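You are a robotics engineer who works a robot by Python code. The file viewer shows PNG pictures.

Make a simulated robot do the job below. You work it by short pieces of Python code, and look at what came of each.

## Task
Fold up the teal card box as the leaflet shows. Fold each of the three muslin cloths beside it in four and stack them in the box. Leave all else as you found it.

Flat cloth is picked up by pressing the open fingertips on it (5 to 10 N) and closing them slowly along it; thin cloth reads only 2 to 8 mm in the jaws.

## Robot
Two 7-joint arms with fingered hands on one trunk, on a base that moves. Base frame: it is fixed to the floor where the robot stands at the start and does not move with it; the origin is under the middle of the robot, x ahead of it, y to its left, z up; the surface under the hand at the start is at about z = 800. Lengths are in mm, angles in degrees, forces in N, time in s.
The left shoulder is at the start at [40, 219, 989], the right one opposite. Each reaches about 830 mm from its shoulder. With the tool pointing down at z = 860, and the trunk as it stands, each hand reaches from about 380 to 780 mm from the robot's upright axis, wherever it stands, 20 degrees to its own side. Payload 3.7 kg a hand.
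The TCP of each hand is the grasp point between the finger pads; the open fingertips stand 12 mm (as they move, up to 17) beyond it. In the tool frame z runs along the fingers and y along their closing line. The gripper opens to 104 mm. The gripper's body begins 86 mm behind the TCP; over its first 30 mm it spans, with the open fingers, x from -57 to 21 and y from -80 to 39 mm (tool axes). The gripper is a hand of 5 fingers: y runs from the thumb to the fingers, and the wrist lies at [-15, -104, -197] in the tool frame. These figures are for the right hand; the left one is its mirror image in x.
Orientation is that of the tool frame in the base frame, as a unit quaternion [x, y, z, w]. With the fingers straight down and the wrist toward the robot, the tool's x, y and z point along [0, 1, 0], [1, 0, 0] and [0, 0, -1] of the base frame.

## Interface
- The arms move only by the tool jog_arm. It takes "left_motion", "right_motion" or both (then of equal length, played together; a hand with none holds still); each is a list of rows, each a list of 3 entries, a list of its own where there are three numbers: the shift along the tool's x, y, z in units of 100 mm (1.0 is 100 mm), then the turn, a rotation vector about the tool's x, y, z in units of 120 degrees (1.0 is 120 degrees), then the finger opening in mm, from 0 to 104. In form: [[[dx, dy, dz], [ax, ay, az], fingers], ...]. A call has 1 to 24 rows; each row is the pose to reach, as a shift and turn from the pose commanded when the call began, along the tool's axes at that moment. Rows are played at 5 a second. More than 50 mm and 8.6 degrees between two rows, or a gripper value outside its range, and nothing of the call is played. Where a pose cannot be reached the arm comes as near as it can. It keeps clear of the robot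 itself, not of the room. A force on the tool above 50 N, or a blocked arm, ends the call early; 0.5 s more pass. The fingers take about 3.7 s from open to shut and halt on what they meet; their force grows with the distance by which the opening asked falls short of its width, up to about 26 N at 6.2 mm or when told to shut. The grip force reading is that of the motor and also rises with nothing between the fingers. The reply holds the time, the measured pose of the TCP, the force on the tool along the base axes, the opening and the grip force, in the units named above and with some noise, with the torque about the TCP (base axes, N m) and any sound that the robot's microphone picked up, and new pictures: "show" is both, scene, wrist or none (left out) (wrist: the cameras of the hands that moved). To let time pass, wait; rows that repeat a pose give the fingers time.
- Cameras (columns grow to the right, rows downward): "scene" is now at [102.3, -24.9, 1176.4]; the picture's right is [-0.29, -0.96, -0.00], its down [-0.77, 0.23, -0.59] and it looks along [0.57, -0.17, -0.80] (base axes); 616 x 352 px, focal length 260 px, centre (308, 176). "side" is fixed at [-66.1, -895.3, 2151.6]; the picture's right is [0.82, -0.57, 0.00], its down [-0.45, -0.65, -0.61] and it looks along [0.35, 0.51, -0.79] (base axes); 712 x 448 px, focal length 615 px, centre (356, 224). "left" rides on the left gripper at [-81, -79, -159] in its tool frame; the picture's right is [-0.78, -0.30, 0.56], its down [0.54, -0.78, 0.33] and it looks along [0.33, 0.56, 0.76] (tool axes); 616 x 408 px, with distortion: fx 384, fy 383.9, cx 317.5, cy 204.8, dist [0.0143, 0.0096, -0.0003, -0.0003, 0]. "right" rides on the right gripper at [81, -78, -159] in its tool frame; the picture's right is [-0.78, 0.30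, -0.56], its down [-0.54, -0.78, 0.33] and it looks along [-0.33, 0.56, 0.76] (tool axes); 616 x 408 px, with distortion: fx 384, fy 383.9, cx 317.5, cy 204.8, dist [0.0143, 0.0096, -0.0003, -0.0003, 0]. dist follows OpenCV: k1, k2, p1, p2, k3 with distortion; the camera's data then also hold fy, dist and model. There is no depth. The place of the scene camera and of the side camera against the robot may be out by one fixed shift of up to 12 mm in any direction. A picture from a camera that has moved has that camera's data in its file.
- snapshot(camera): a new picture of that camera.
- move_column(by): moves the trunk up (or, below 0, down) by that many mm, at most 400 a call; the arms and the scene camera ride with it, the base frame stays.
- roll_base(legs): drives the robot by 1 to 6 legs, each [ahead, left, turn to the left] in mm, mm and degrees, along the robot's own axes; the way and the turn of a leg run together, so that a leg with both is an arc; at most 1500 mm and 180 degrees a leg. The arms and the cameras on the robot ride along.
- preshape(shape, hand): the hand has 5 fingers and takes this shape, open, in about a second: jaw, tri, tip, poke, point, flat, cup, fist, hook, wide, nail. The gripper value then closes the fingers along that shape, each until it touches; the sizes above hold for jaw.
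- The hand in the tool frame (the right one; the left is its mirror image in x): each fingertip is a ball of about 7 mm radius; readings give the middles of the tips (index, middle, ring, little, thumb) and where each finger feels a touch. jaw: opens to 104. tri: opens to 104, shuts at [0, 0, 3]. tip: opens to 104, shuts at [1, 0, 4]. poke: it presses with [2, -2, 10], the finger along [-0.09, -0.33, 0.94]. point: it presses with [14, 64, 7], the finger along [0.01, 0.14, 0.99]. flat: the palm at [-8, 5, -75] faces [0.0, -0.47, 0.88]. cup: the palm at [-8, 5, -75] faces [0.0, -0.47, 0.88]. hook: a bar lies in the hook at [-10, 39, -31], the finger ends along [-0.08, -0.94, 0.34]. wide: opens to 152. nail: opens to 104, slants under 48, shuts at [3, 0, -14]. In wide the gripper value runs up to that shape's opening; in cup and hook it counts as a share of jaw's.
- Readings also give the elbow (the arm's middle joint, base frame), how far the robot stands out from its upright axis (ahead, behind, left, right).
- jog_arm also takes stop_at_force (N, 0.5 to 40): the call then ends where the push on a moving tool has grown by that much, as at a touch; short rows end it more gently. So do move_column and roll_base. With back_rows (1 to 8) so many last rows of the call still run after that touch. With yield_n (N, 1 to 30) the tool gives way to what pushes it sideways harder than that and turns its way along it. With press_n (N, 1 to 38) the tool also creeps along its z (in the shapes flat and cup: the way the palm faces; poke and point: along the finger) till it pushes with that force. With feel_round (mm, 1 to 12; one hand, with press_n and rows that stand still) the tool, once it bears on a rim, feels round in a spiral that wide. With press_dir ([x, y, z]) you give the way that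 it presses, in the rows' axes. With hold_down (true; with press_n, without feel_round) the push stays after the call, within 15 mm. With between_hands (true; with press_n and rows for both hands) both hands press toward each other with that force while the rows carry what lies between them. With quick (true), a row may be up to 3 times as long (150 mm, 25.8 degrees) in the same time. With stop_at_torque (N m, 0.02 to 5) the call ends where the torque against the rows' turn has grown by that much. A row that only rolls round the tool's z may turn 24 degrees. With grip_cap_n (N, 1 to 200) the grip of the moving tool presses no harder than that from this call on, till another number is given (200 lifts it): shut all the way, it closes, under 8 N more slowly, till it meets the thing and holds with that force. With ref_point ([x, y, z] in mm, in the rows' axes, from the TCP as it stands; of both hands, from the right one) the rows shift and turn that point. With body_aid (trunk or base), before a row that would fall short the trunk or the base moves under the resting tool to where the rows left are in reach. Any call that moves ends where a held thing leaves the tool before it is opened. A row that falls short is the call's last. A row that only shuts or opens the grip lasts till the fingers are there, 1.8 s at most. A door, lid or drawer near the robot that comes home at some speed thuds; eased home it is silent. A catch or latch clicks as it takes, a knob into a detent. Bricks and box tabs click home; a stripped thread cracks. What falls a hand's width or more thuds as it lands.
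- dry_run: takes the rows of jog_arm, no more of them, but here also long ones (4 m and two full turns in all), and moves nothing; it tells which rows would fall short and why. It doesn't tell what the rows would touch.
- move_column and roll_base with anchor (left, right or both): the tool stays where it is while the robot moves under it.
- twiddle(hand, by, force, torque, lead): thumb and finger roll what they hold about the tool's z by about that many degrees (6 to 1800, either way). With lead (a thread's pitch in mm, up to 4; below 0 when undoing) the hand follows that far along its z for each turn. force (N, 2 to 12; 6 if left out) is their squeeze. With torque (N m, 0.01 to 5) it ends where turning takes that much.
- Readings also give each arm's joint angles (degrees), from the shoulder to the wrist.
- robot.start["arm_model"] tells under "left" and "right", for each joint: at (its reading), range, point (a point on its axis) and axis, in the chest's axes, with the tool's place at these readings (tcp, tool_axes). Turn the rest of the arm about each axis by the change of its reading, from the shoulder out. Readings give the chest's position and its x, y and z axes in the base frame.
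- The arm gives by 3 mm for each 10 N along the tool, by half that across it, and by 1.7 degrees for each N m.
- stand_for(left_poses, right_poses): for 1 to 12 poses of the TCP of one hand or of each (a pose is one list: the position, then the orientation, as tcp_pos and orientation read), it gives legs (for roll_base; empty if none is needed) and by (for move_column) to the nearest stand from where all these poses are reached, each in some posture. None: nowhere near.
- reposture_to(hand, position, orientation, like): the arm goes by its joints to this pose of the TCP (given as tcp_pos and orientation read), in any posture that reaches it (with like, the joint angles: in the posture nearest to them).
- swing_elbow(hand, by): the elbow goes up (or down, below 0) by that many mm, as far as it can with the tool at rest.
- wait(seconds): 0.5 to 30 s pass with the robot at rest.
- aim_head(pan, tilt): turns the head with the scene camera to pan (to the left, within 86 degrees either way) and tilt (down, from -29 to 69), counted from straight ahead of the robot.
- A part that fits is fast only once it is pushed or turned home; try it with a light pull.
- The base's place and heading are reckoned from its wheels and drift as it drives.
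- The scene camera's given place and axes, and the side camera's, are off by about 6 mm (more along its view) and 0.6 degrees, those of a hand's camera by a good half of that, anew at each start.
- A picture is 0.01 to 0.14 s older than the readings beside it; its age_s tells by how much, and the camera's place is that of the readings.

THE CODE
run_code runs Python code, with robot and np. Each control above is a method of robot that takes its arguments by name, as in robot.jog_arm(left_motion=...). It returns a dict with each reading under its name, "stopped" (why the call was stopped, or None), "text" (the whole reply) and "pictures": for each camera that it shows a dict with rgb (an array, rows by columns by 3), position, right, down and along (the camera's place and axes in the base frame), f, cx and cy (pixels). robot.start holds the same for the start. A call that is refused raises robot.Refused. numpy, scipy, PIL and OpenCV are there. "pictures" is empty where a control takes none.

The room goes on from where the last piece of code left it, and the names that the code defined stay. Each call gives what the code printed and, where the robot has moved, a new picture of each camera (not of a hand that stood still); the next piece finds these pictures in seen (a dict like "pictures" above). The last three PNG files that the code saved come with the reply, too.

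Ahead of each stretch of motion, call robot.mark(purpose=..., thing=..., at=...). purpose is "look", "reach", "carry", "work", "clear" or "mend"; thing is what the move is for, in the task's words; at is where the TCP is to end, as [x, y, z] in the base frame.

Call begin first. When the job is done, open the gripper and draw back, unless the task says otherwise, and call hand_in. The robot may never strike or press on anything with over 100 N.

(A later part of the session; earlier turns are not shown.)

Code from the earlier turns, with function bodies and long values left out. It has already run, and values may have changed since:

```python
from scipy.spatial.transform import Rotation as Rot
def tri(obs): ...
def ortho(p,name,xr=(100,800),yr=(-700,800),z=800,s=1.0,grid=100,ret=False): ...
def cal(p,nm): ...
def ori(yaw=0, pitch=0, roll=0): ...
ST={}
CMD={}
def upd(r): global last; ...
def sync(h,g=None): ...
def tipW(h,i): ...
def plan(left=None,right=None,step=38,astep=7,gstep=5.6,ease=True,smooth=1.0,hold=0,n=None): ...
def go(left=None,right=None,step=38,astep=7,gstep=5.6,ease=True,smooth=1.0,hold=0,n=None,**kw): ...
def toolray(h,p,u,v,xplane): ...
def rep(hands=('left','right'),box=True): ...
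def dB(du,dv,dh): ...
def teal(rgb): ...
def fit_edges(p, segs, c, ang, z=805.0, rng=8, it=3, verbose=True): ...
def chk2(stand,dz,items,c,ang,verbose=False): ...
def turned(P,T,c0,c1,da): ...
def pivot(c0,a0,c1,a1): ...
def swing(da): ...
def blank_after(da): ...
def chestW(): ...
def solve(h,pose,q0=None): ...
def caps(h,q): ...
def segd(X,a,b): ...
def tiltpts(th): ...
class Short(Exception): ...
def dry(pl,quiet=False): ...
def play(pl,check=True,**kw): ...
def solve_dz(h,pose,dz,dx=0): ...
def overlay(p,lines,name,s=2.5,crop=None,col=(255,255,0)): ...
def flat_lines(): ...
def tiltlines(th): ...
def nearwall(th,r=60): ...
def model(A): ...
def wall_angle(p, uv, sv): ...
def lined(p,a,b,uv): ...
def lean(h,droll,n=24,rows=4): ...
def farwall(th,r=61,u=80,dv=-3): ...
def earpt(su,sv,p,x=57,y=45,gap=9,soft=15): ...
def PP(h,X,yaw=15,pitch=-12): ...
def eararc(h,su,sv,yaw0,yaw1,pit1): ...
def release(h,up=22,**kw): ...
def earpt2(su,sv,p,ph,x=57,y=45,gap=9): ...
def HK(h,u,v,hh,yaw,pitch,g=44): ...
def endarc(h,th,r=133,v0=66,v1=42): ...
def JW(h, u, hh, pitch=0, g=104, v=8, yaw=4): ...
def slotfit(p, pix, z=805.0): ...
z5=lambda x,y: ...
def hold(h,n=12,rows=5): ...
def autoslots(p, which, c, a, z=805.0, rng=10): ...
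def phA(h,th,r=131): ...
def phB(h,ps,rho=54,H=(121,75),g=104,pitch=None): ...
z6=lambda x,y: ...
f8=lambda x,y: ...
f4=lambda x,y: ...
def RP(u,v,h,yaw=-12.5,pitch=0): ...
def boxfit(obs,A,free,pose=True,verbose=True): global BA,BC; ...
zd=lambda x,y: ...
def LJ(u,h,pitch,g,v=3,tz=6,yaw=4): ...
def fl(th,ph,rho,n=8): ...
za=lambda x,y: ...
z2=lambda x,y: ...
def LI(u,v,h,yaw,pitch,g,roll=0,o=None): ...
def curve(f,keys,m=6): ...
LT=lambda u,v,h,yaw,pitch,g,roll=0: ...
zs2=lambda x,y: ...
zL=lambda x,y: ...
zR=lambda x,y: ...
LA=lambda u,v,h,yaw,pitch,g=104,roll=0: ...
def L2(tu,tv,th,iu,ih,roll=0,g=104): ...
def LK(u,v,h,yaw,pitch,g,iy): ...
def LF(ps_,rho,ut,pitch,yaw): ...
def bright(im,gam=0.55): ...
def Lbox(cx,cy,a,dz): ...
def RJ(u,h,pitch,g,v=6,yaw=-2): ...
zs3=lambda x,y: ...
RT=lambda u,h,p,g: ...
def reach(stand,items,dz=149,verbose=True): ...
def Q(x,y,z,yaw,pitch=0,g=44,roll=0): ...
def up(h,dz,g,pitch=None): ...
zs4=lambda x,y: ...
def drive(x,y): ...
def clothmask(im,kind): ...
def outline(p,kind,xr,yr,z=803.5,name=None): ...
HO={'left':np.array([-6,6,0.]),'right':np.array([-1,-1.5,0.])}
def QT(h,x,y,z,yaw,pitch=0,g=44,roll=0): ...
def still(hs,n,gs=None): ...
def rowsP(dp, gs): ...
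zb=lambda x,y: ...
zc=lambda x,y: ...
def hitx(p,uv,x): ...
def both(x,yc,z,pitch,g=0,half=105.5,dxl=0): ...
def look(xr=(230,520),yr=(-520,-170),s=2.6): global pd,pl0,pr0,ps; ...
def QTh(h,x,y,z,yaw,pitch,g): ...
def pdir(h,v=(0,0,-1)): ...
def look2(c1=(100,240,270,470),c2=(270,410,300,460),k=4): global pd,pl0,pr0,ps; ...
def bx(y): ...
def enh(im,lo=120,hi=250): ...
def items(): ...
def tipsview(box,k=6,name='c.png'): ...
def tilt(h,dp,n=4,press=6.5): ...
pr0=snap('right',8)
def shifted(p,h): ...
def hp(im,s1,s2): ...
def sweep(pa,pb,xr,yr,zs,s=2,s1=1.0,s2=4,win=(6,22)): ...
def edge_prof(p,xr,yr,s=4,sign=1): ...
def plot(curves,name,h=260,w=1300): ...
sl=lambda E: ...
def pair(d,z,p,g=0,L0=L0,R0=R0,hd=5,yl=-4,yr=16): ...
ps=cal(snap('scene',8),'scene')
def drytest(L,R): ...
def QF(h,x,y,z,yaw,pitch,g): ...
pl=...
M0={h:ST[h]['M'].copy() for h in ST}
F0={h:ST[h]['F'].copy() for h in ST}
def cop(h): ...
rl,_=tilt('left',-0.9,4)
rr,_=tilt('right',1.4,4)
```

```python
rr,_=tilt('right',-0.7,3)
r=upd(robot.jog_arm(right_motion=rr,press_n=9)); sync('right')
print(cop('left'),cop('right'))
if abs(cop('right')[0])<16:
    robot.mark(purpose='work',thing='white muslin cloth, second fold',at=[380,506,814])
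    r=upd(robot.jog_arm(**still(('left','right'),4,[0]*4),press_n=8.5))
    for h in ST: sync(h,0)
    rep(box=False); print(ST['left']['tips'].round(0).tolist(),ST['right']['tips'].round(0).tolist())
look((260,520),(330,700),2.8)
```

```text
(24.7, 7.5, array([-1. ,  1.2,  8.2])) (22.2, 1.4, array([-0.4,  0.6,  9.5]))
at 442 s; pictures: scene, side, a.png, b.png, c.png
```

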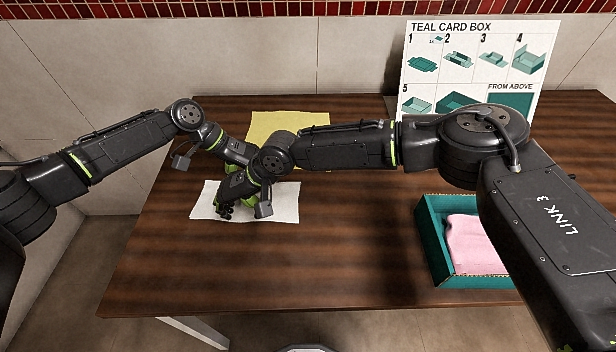

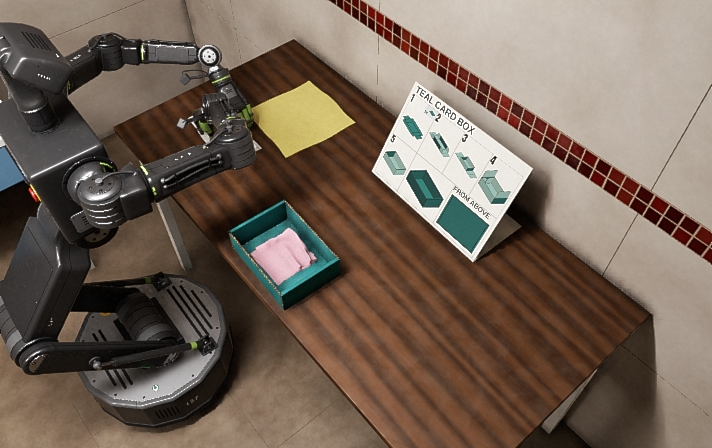

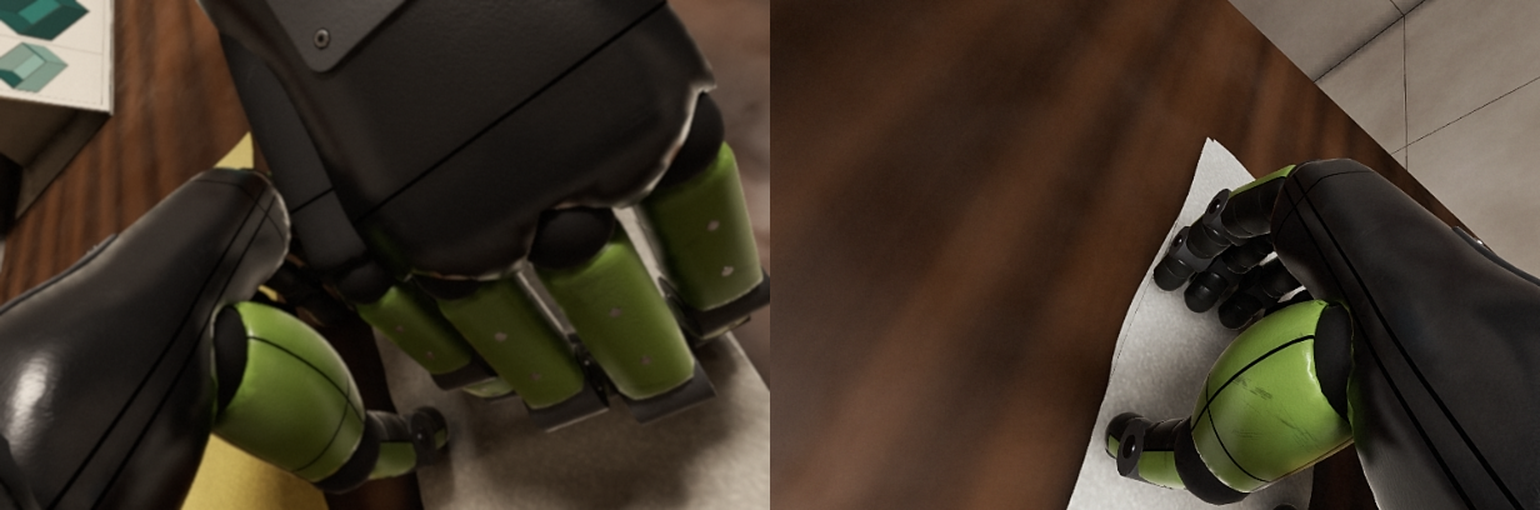

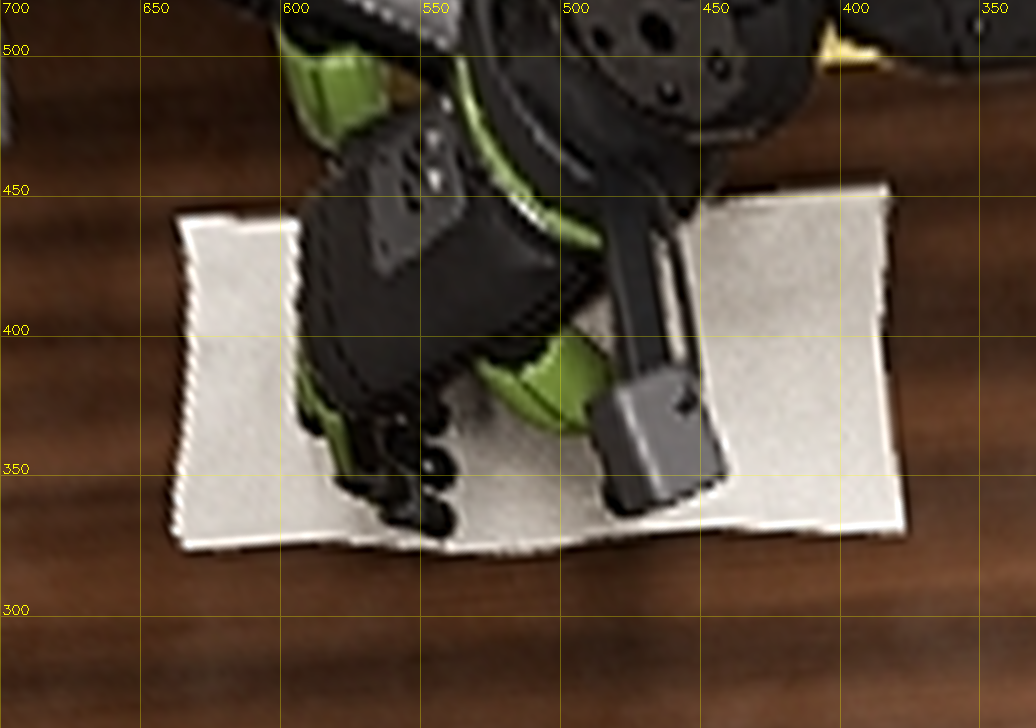

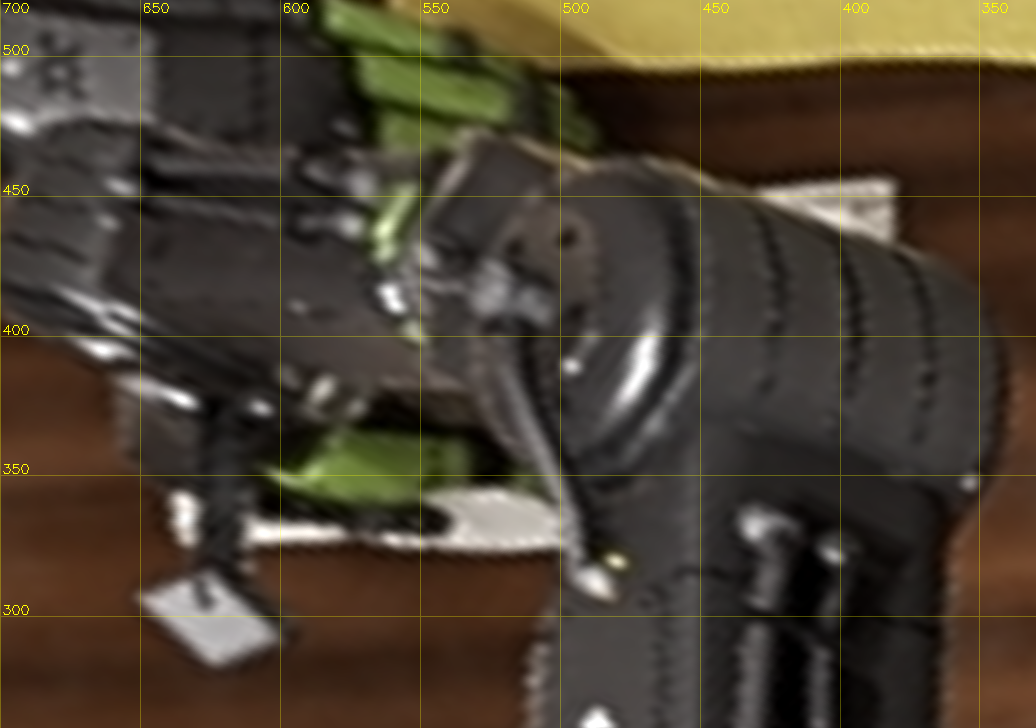

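```python
robot.mark(purpose='work',thing='white muslin cloth, second fold',at=[380,506,814])
rl,_=tilt('left',0.3,6); rr,_=tilt('right',0.3,6)
for rows_ in (rl,rr):
    for i in range(2,6): rows_[i][2]=0.
r=upd(robot.jog_arm(left_motion=rl,right_motion=rr,press_n=8.5))
for h in ST: sync(h,0)
rep(box=False); print(ST['left']['tips'].round(0).tolist(),ST['right']['tips'].round(0).tolist())
look((260,520),(330,700),2.8)
```

```text
t 446.3 | stopped:  | left_mean force: [-0.51, 0.22, 8.65] / right_mean force: [0.65, -0.14, 8.28]
 L P[433.6 504.6 813.5] ypr[-87.6   0.2   0.5] g0.0 gf25.7 F[-1.1  0.5  9.4]
 R P[333.5 507.4 813.1] ypr[91.7  0.8 -0.2] g0.0 gf26.4 F[ 1.8 -2.1  8.5]
[[-8.0, 4.0, 6.0], [13.0, 2.0, 4.0], [29.0, -0.0, 1.0], [41.0, 2.0, -12.0], [-1.0, -10.0, 4.0]] [[6.0, -2.0, 2.0], [-11.0, -2.0, 3.0], [-27.0, -0.0, 1.0], [-43.0, 2.0, -13.0], [-0.0, -14.0, 1.0]]
at 446 s; pictures: scene, right, left, side, a.png, b.png, c.png
```

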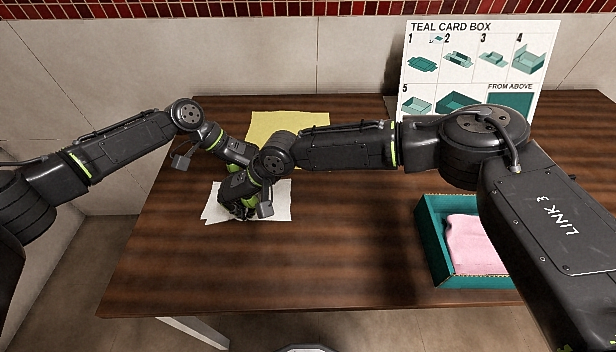

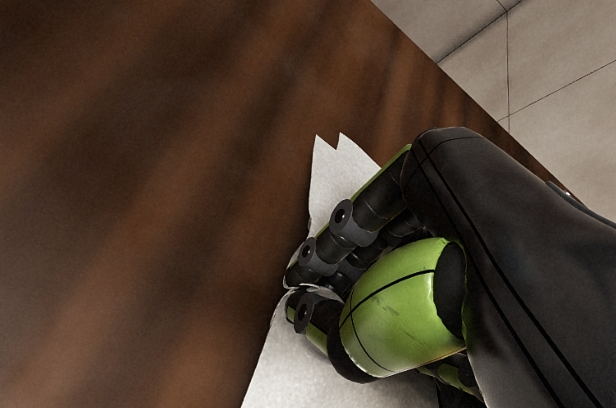

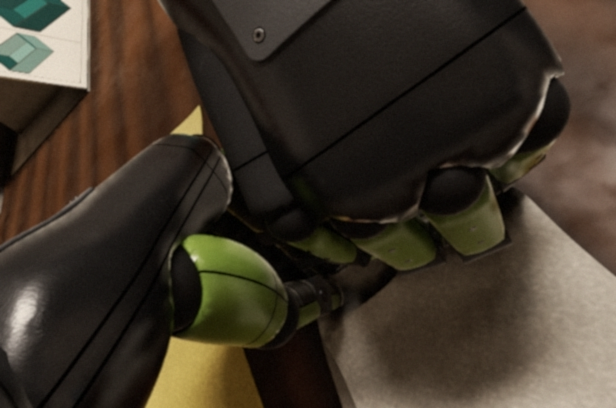

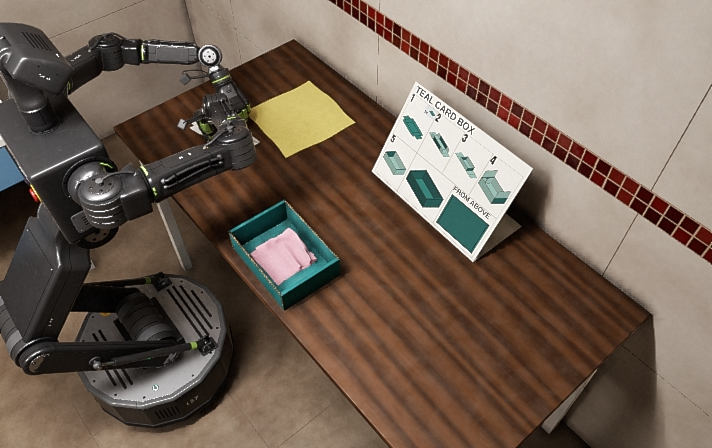

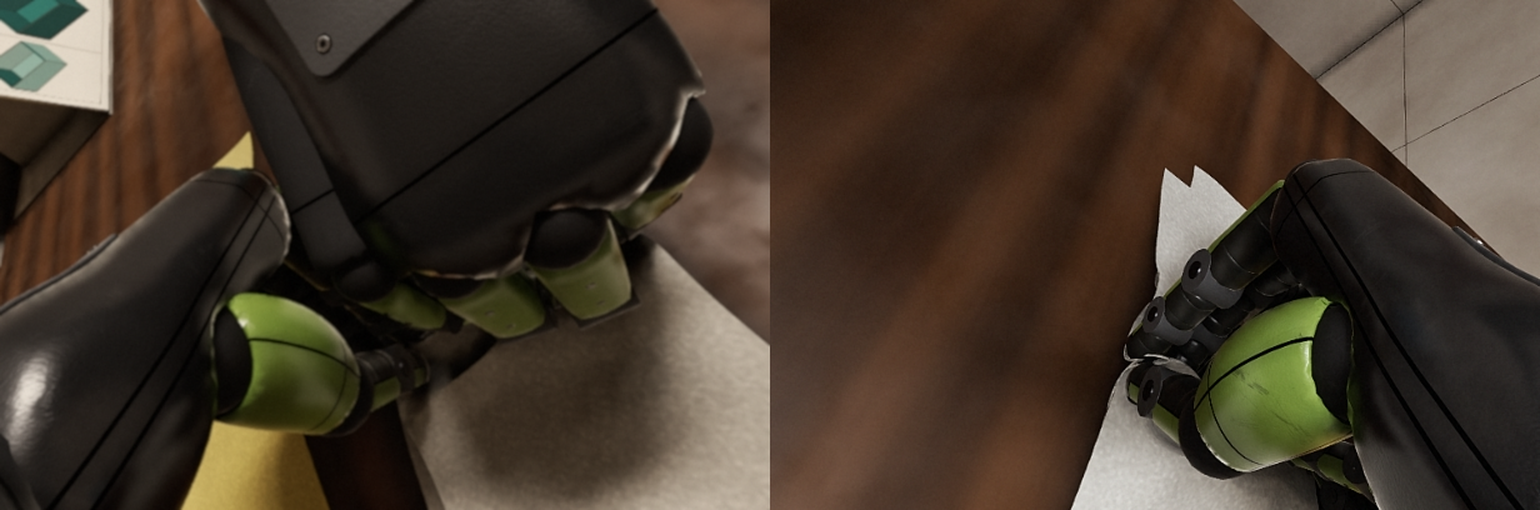

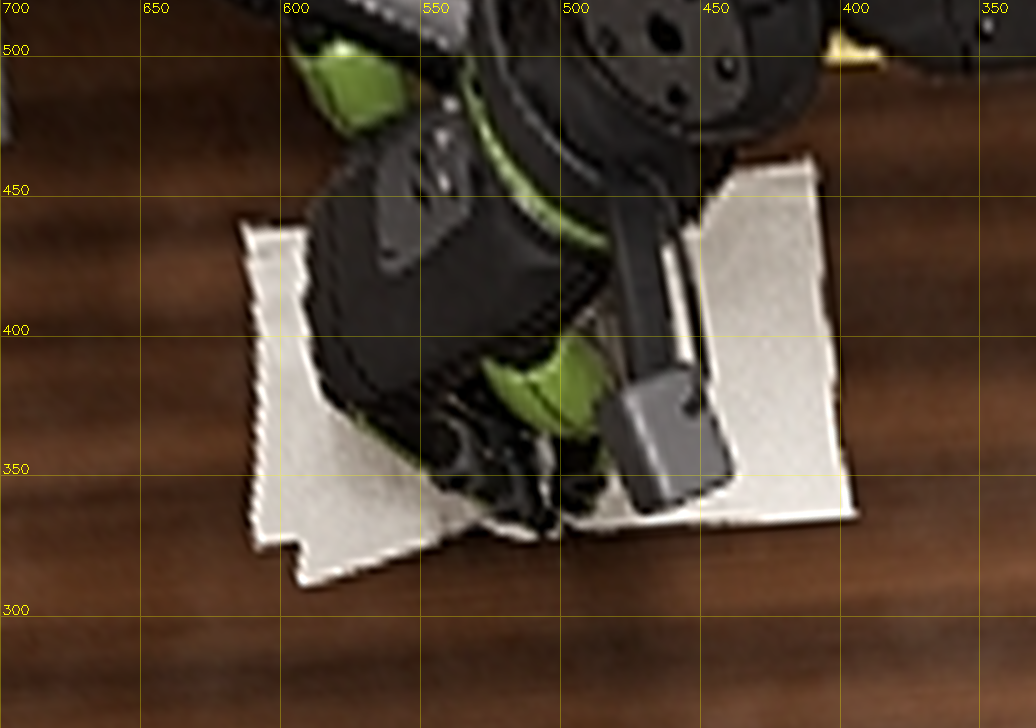

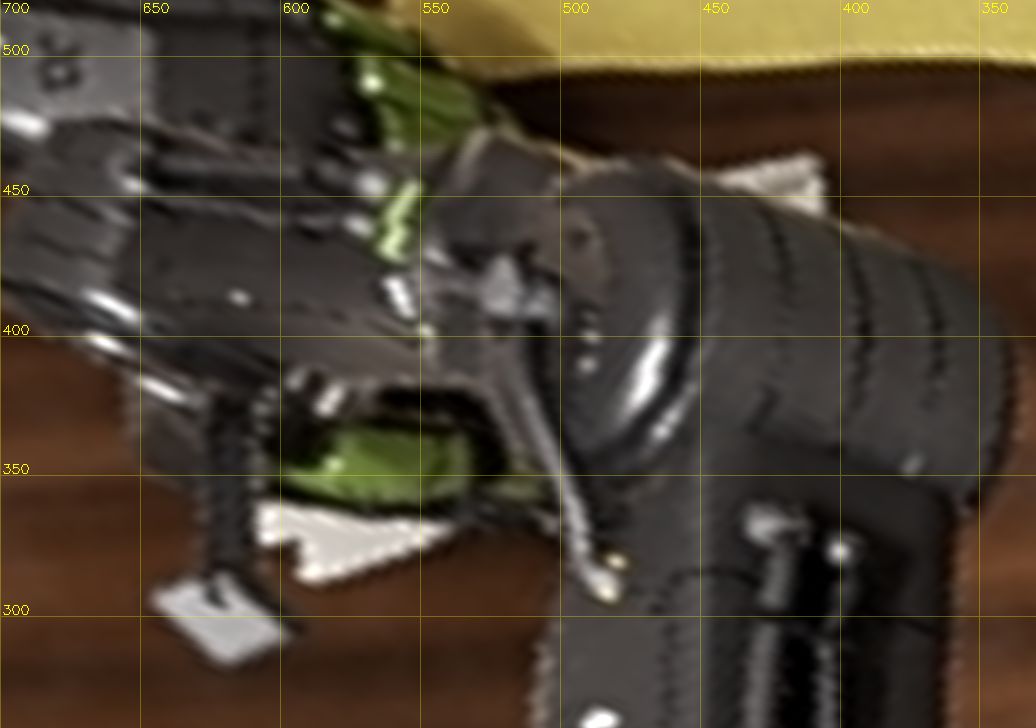

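```python
L=CMD['left'];R=CMD['right']
go(left=[(L[0]+[-0.5,0,75],L[1],0)],right=[(R[0]+[0.5,0,75],R[1],0)],step=15)
for h in ST: sync(h,0)
rep(box=False); print(ST['left']['tips'].round(0).tolist(),ST['right']['tips'].round(0).tolist())
look2((130,270,150,350),(60,200,160,320))
```

```text
!! left off by 5.0 [-0.5  0.  -5. ]
!! right off by 4.3 [-0.1  0.2 -4.3]
t 448.0 | stopped:  | 
 L P[432.6 504.6 883.5] ypr[-87.6   0.2   0.2] g0.0 gf26.5 F[-1.6 -0.8  0.1]
 R P[333.9 507.6 883.8] ypr[91.9  0.8 -0.1] g0.0 gf26.0 F[ 2.1  0.3 -0.7]
[[-7.0, 5.0, 4.0], [13.0, 1.0, 3.0], [29.0, -0.0, 1.0], [41.0, 2.0, -12.0], [-0.0, -7.0, 4.0]] [[6.0, -2.0, 4.0], [-11.0, -2.0, 3.0], [-27.0, -0.0, 1.0], [-43.0, 2.0, -13.0], [-0.0, -14.0, 1.0]]
at 448 s; pictures: scene, right, left, side, a.png, b.png
```

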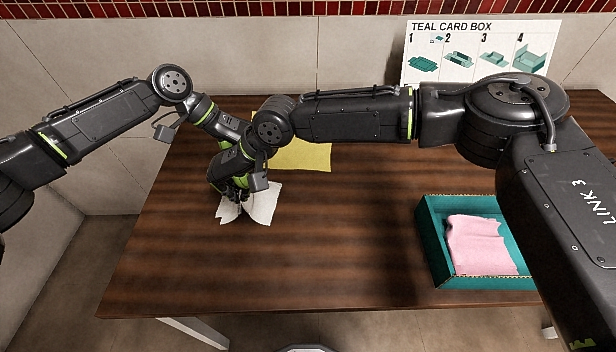

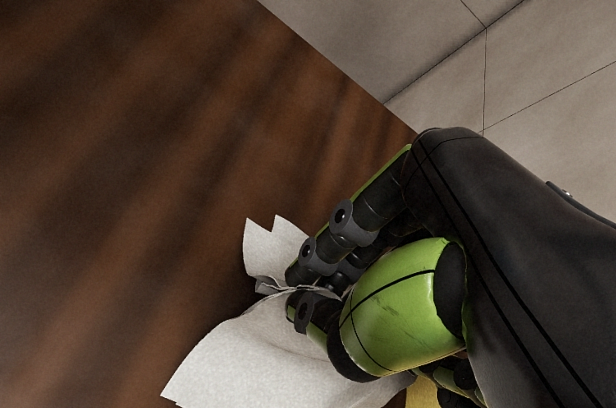

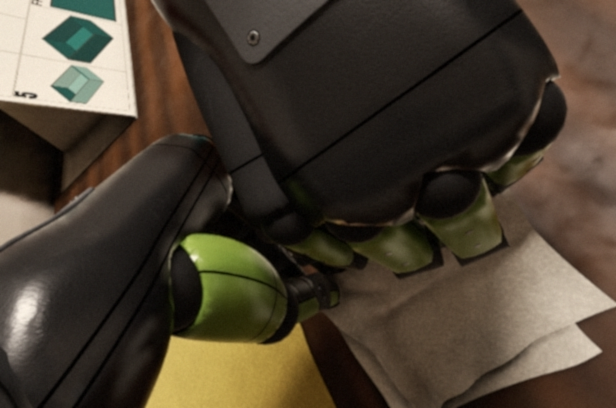

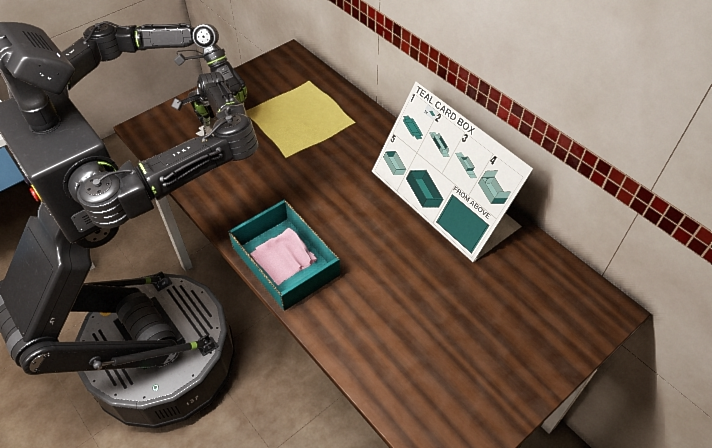

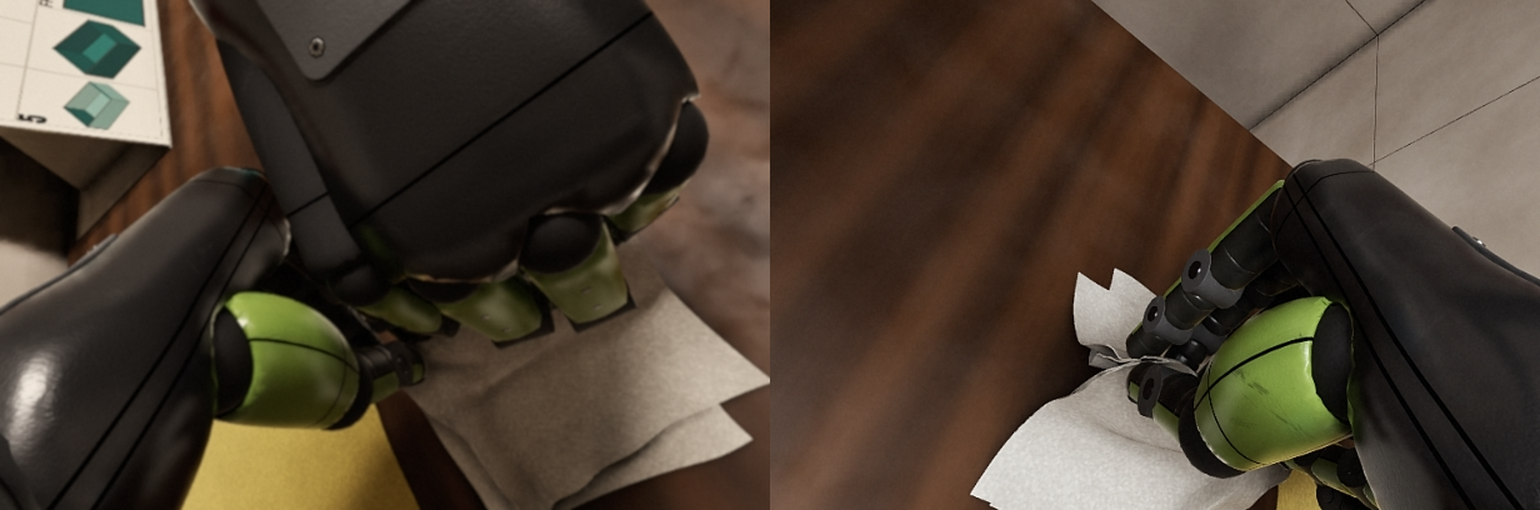

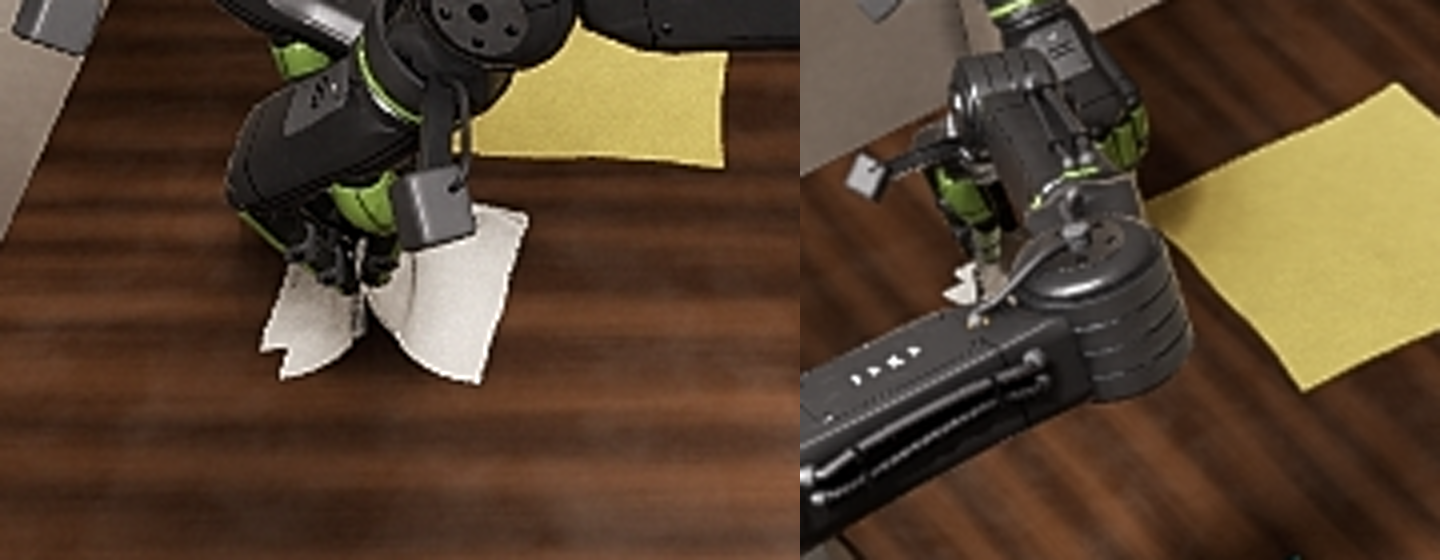

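```python
robot.mark(purpose='carry',thing='white muslin cloth into the box',at=[335,400,1015])
L0=CMD['left'][0].copy();R0=CMD['right'][0].copy(); C0=(L0+R0)/2; DV=(L0-R0)/2
def duo(x,y,z,p=0,g=0,sl=0.,dyaw=0,kl=0.6,roll=-2.5):
    Rz=Rot.from_euler('z',dyaw,degrees=True).as_matrix(); d=Rz@(DV-[sl/2,0,0]); c=np.array([x,y,z],float)
    return (c+d,ori(-87.6+dyaw,-p*kl,0),g),(c-d,ori(91.9+dyaw,p,roll),g)
WP=[duo(C0[0],C0[1],945,0,sl=1.5,roll=-1.5),duo(C0[0]-15,C0[1]-35,1000,1,sl=2),duo(C0[0]-45,C0[1]-110,1018,2,sl=2)]
pl=plan(left=[w[0] for w in WP],right=[w[1] for w in WP],step=22); play(pl); rep(box=False)
print(ST['left']['tips'].round(0).tolist(),ST['right']['tips'].round(0).tolist())
look2((130,300,180,400),(60,230,150,310))
```

```text
t 450.7 | stopped:  | 
 L P[ 386.1  393.9 1018.4] ypr[-88.1  -1.1   0. ] g0.0 gf26.3 F[-1.1 -0.5  0.3]
 R P[ 290.1  396.9 1018.7] ypr[92.1  1.8 -2.6] g0.0 gf26.5 F[ 1.8  0.1 -0.7]
[[-7.0, 5.0, 4.0], [13.0, 1.0, 3.0], [29.0, -0.0, 1.0], [41.0, 2.0, -12.0], [1.0, -7.0, 4.0]] [[6.0, -2.0, 4.0], [-11.0, -2.0, 3.0], [-27.0, -0.0, 1.0], [-43.0, 2.0, -13.0], [-0.0, -14.0, 1.0]]
at 451 s; pictures: scene, right, left, side, a.png, b.png
```

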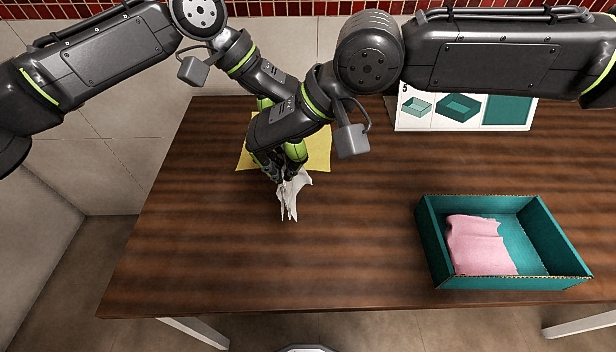

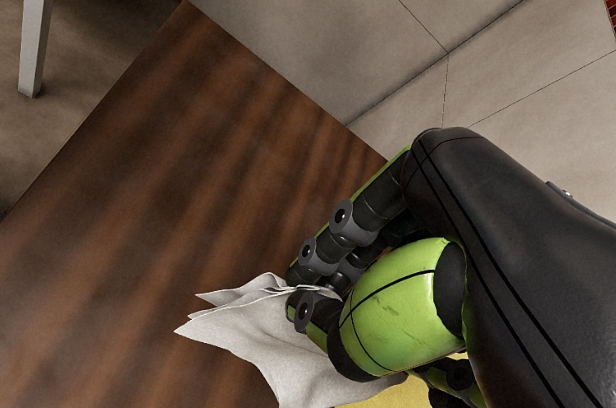

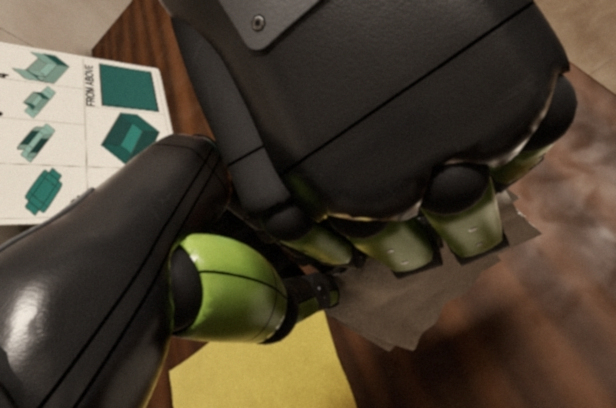

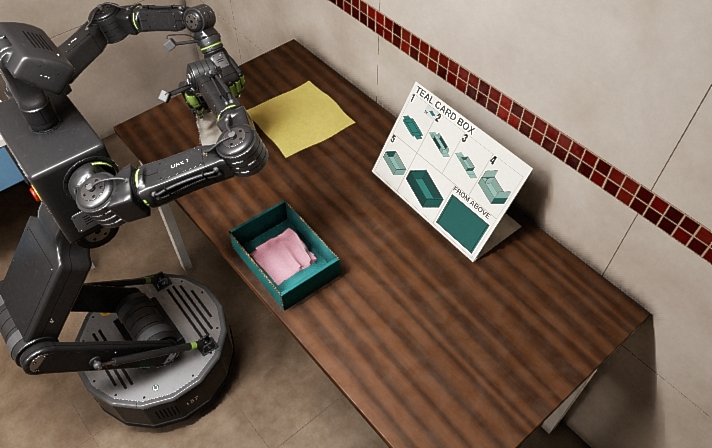

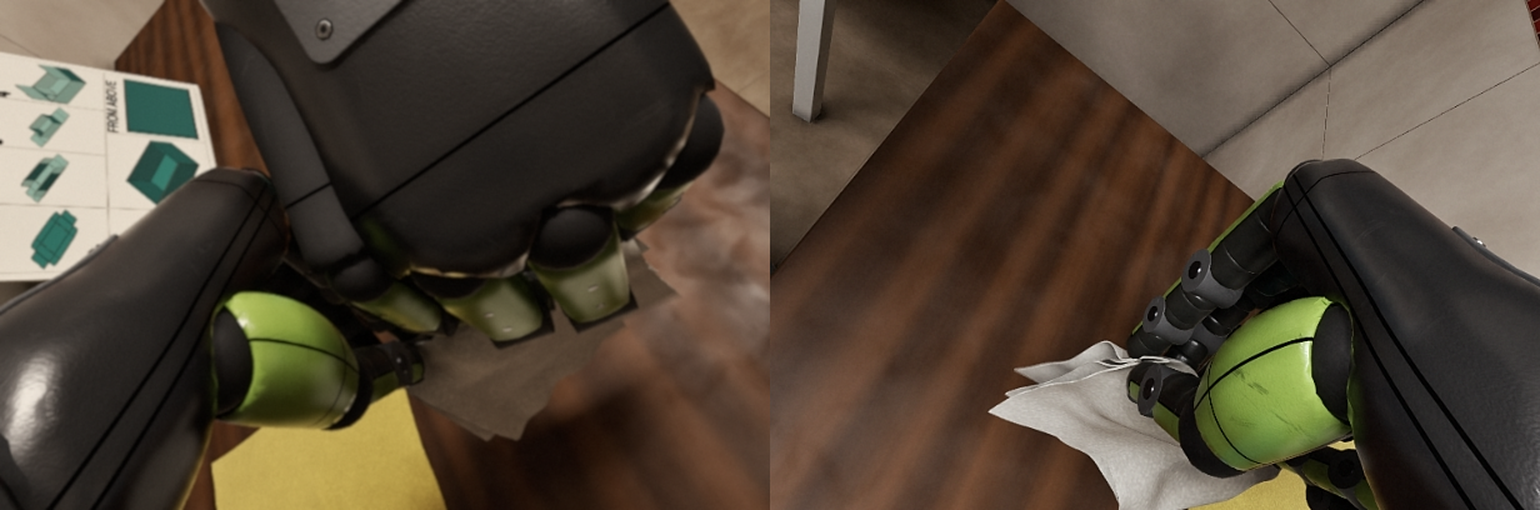

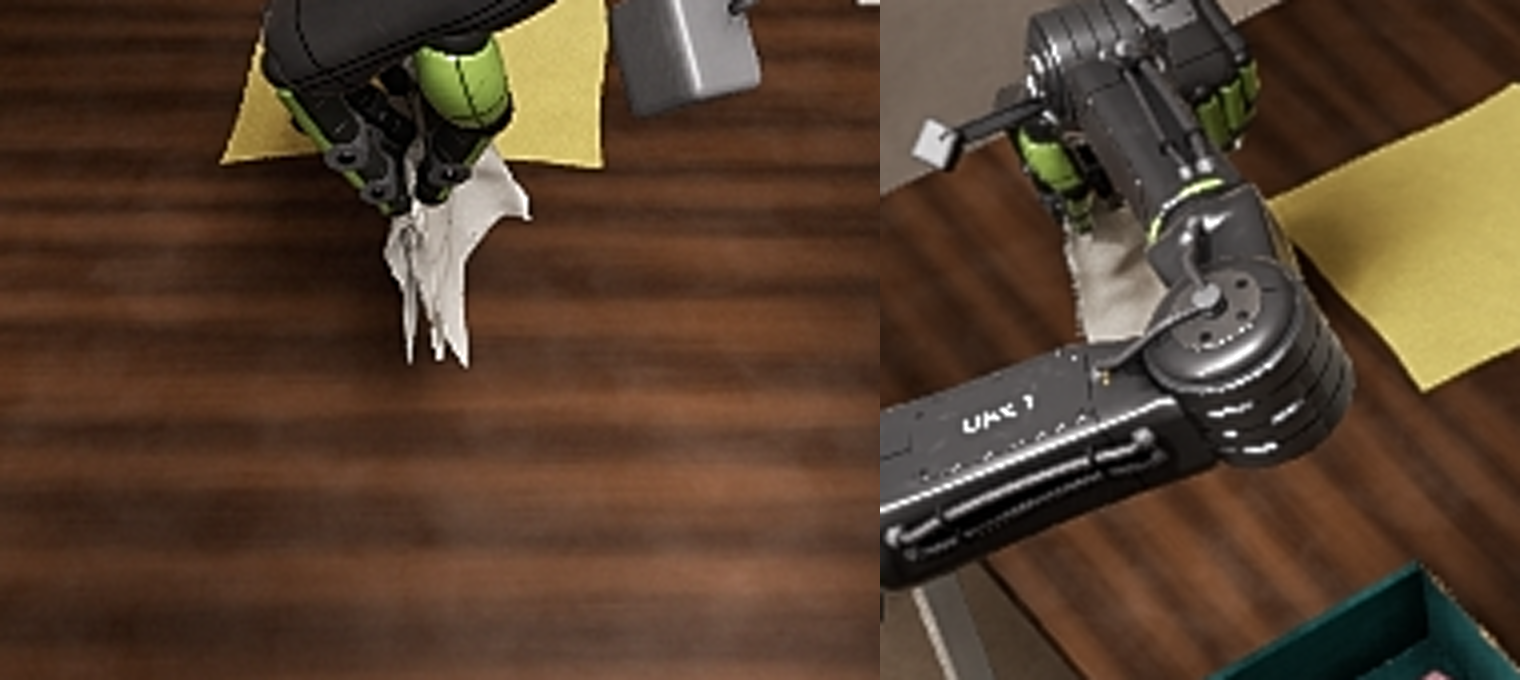

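```python
pr_=shifted(cal(pr0,'right'),'right'); print(tri([(pr_,174,331),(ps,296.5,221.8)]),tri([(pr_,195,295),(ps,282.5,220.8)]))
drive(-88,110)
for h in ST: sync(h,0)
rep(box=False)
look((150,480),(-200,260),2.4)
```

```text
(array([277.5, 372.2, 906.3]), [np.float64(0.8), np.float64(0.8)]) (array([278.4, 399.1, 905. ]), [np.float64(0.9), np.float64(0.9)])
None [-84.5, 111.5, 4.1]
t 453.4 | stopped:  | 
 L P[ 381.2  172.2 1018.5] ypr[-88.1  -1.1   0. ] g0.0 gf26.1 F[-1.4 -0.9  0.2]
 R P[ 285.4  174.6 1018.2] ypr[91.6  2.  -2.3] g0.0 gf26.1 F[ 1.8  0.2 -0.6]
at 454 s; pictures: scene, right, left, side, a.png, b.png, c.png
```

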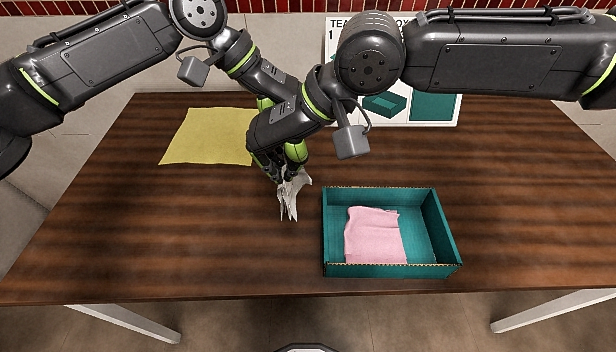

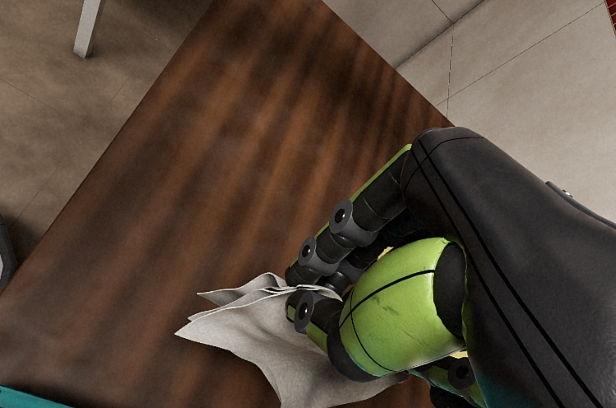

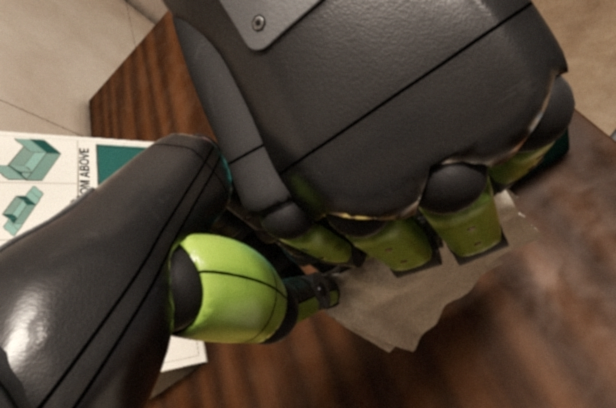

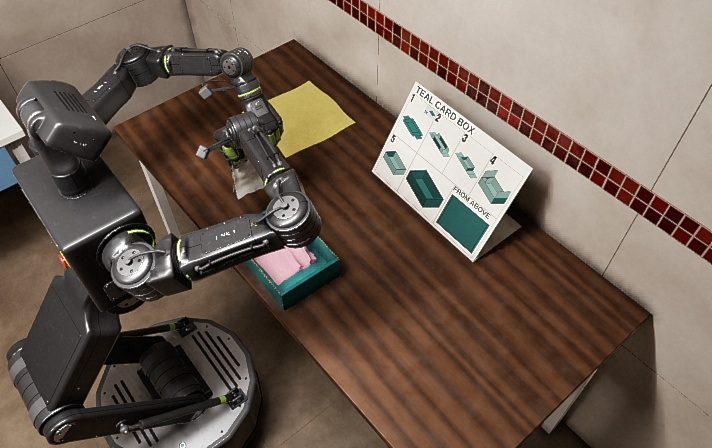

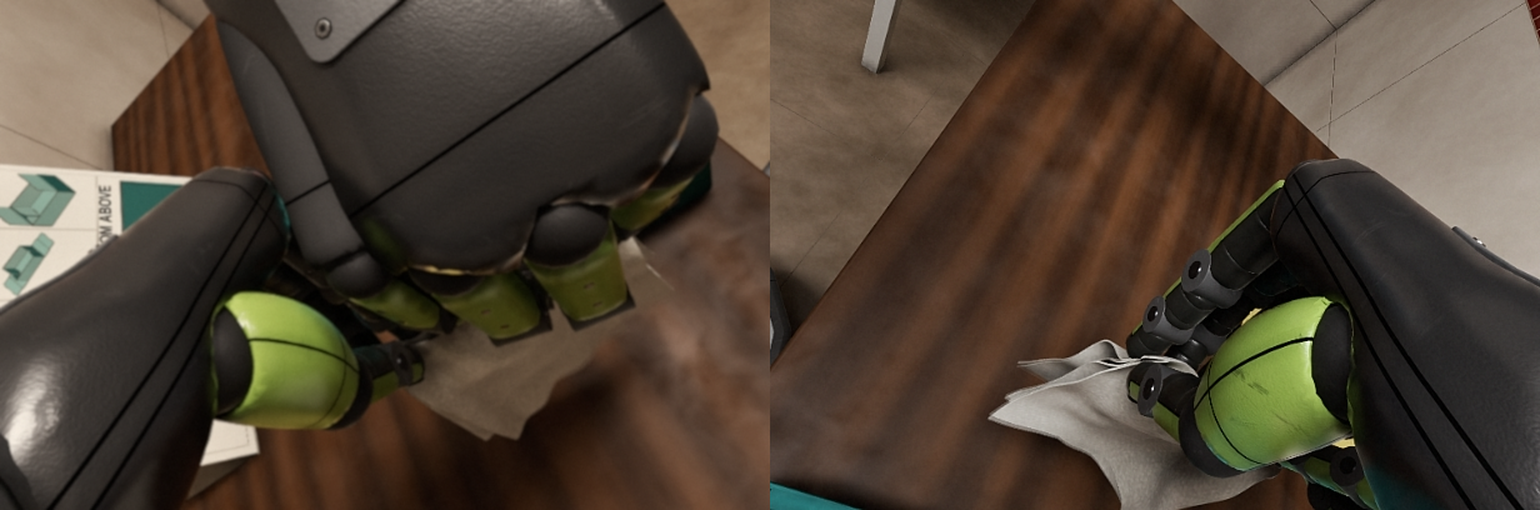

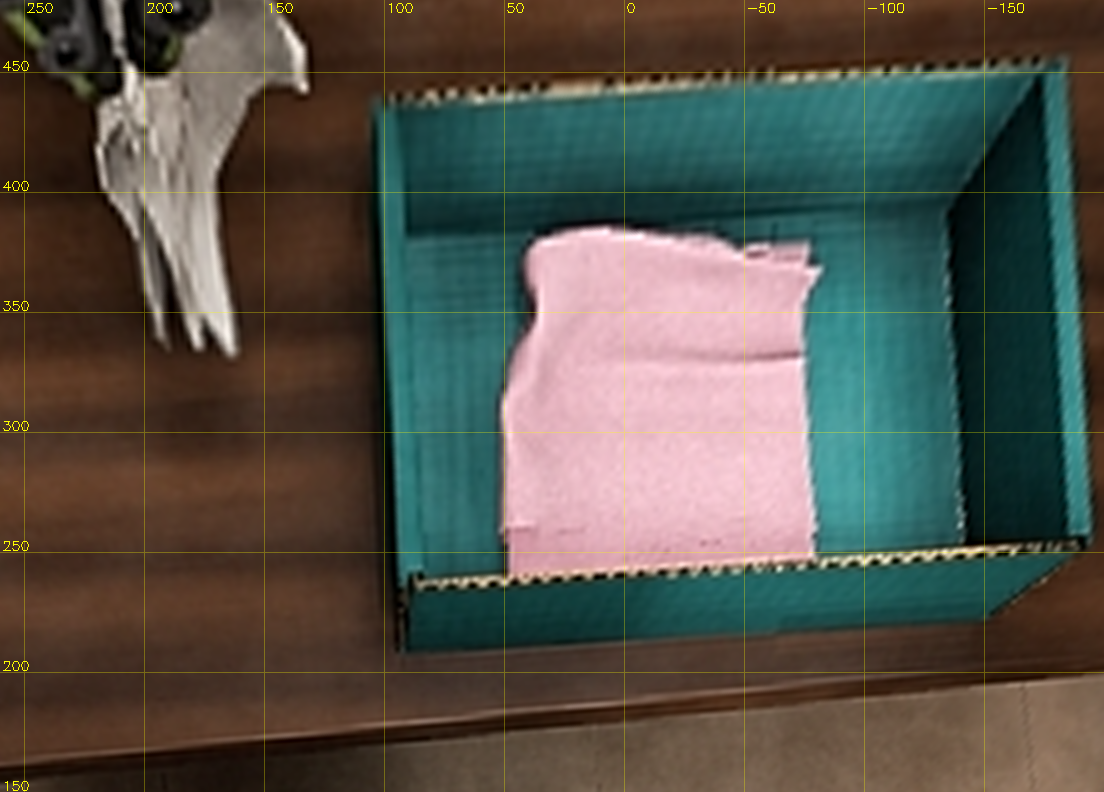

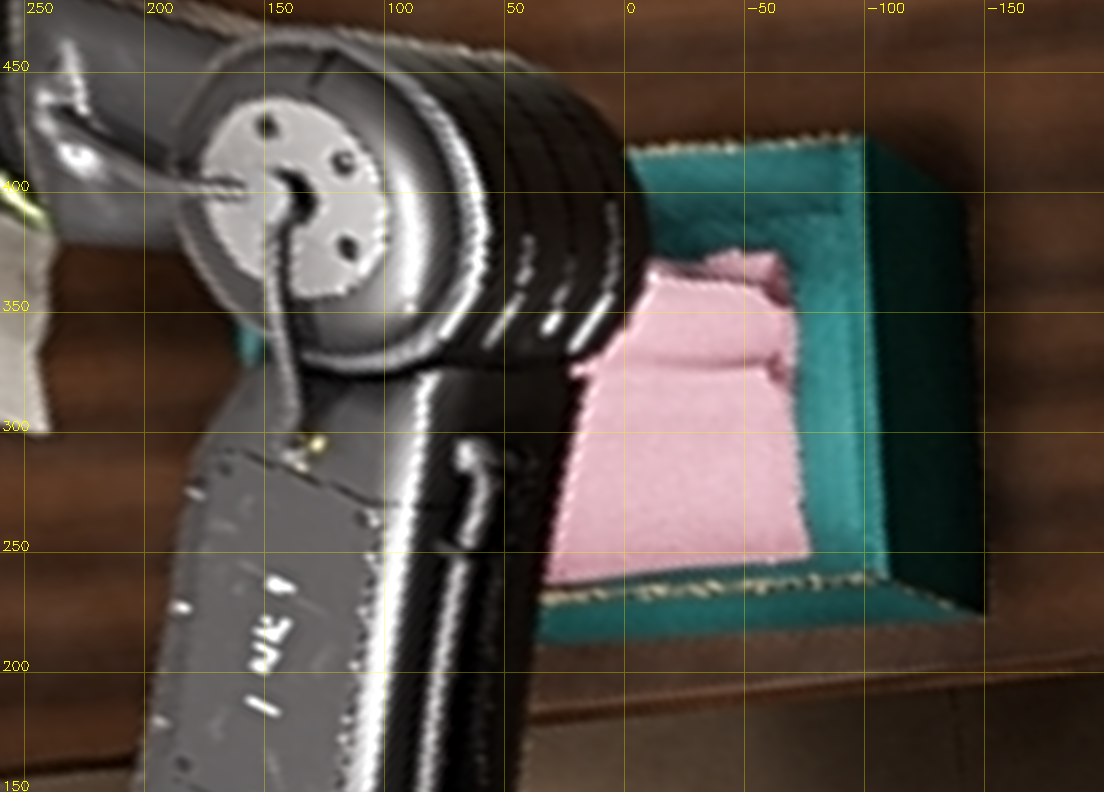

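```python
ortho(ps,'c.png',(190,420),(-170,130),880,3.5,50)
def cx(y): return 301.8-0.063*(y+21)-17
def D(y,z,p,g=0,dx=0): return duo(cx(y)+dx,y,z,p,g,sl=2.5,dyaw=1.7,kl=0.8)
WP=[duo(305,60,1018,2,sl=2.5,dyaw=0.8,kl=0.8),D(-50,1008,3),D(-72,975,5),D(-70,935,7)]
pl=plan(left=[w[0] for w in WP],right=[w[1] for w in WP],step=24); play(pl); rep(box=False)
print(ST['left']['tips'].round(0).tolist(),ST['right']['tips'].round(0).tolist())
look2((130,300,280,500),(170,340,210,370))
```

```text
t 457.5 | stopped:  | 
 L P[334.2 -72.1 934.9] ypr[-85.9  -5.6  -0.3] g0.0 gf25.8 F[-2.8 -1.   0. ]
 R P[240.  -70.9 935.3] ypr[93.6  6.9 -2.4] g0.0 gf26.1 F[ 3.2  0.5 -0.5]
[[-7.0, 5.0, 4.0], [13.0, 1.0, 3.0], [29.0, -0.0, 1.0], [41.0, 2.0, -12.0], [-0.0, -6.0, 3.0]] [[6.0, -2.0, 4.0], [-11.0, -2.0, 3.0], [-27.0, -0.0, 1.0], [-43.0, 2.0, -13.0], [-0.0, -14.0, 1.0]]
at 458 s; pictures: scene, right, left, side, c.png, a.png, b.png
```

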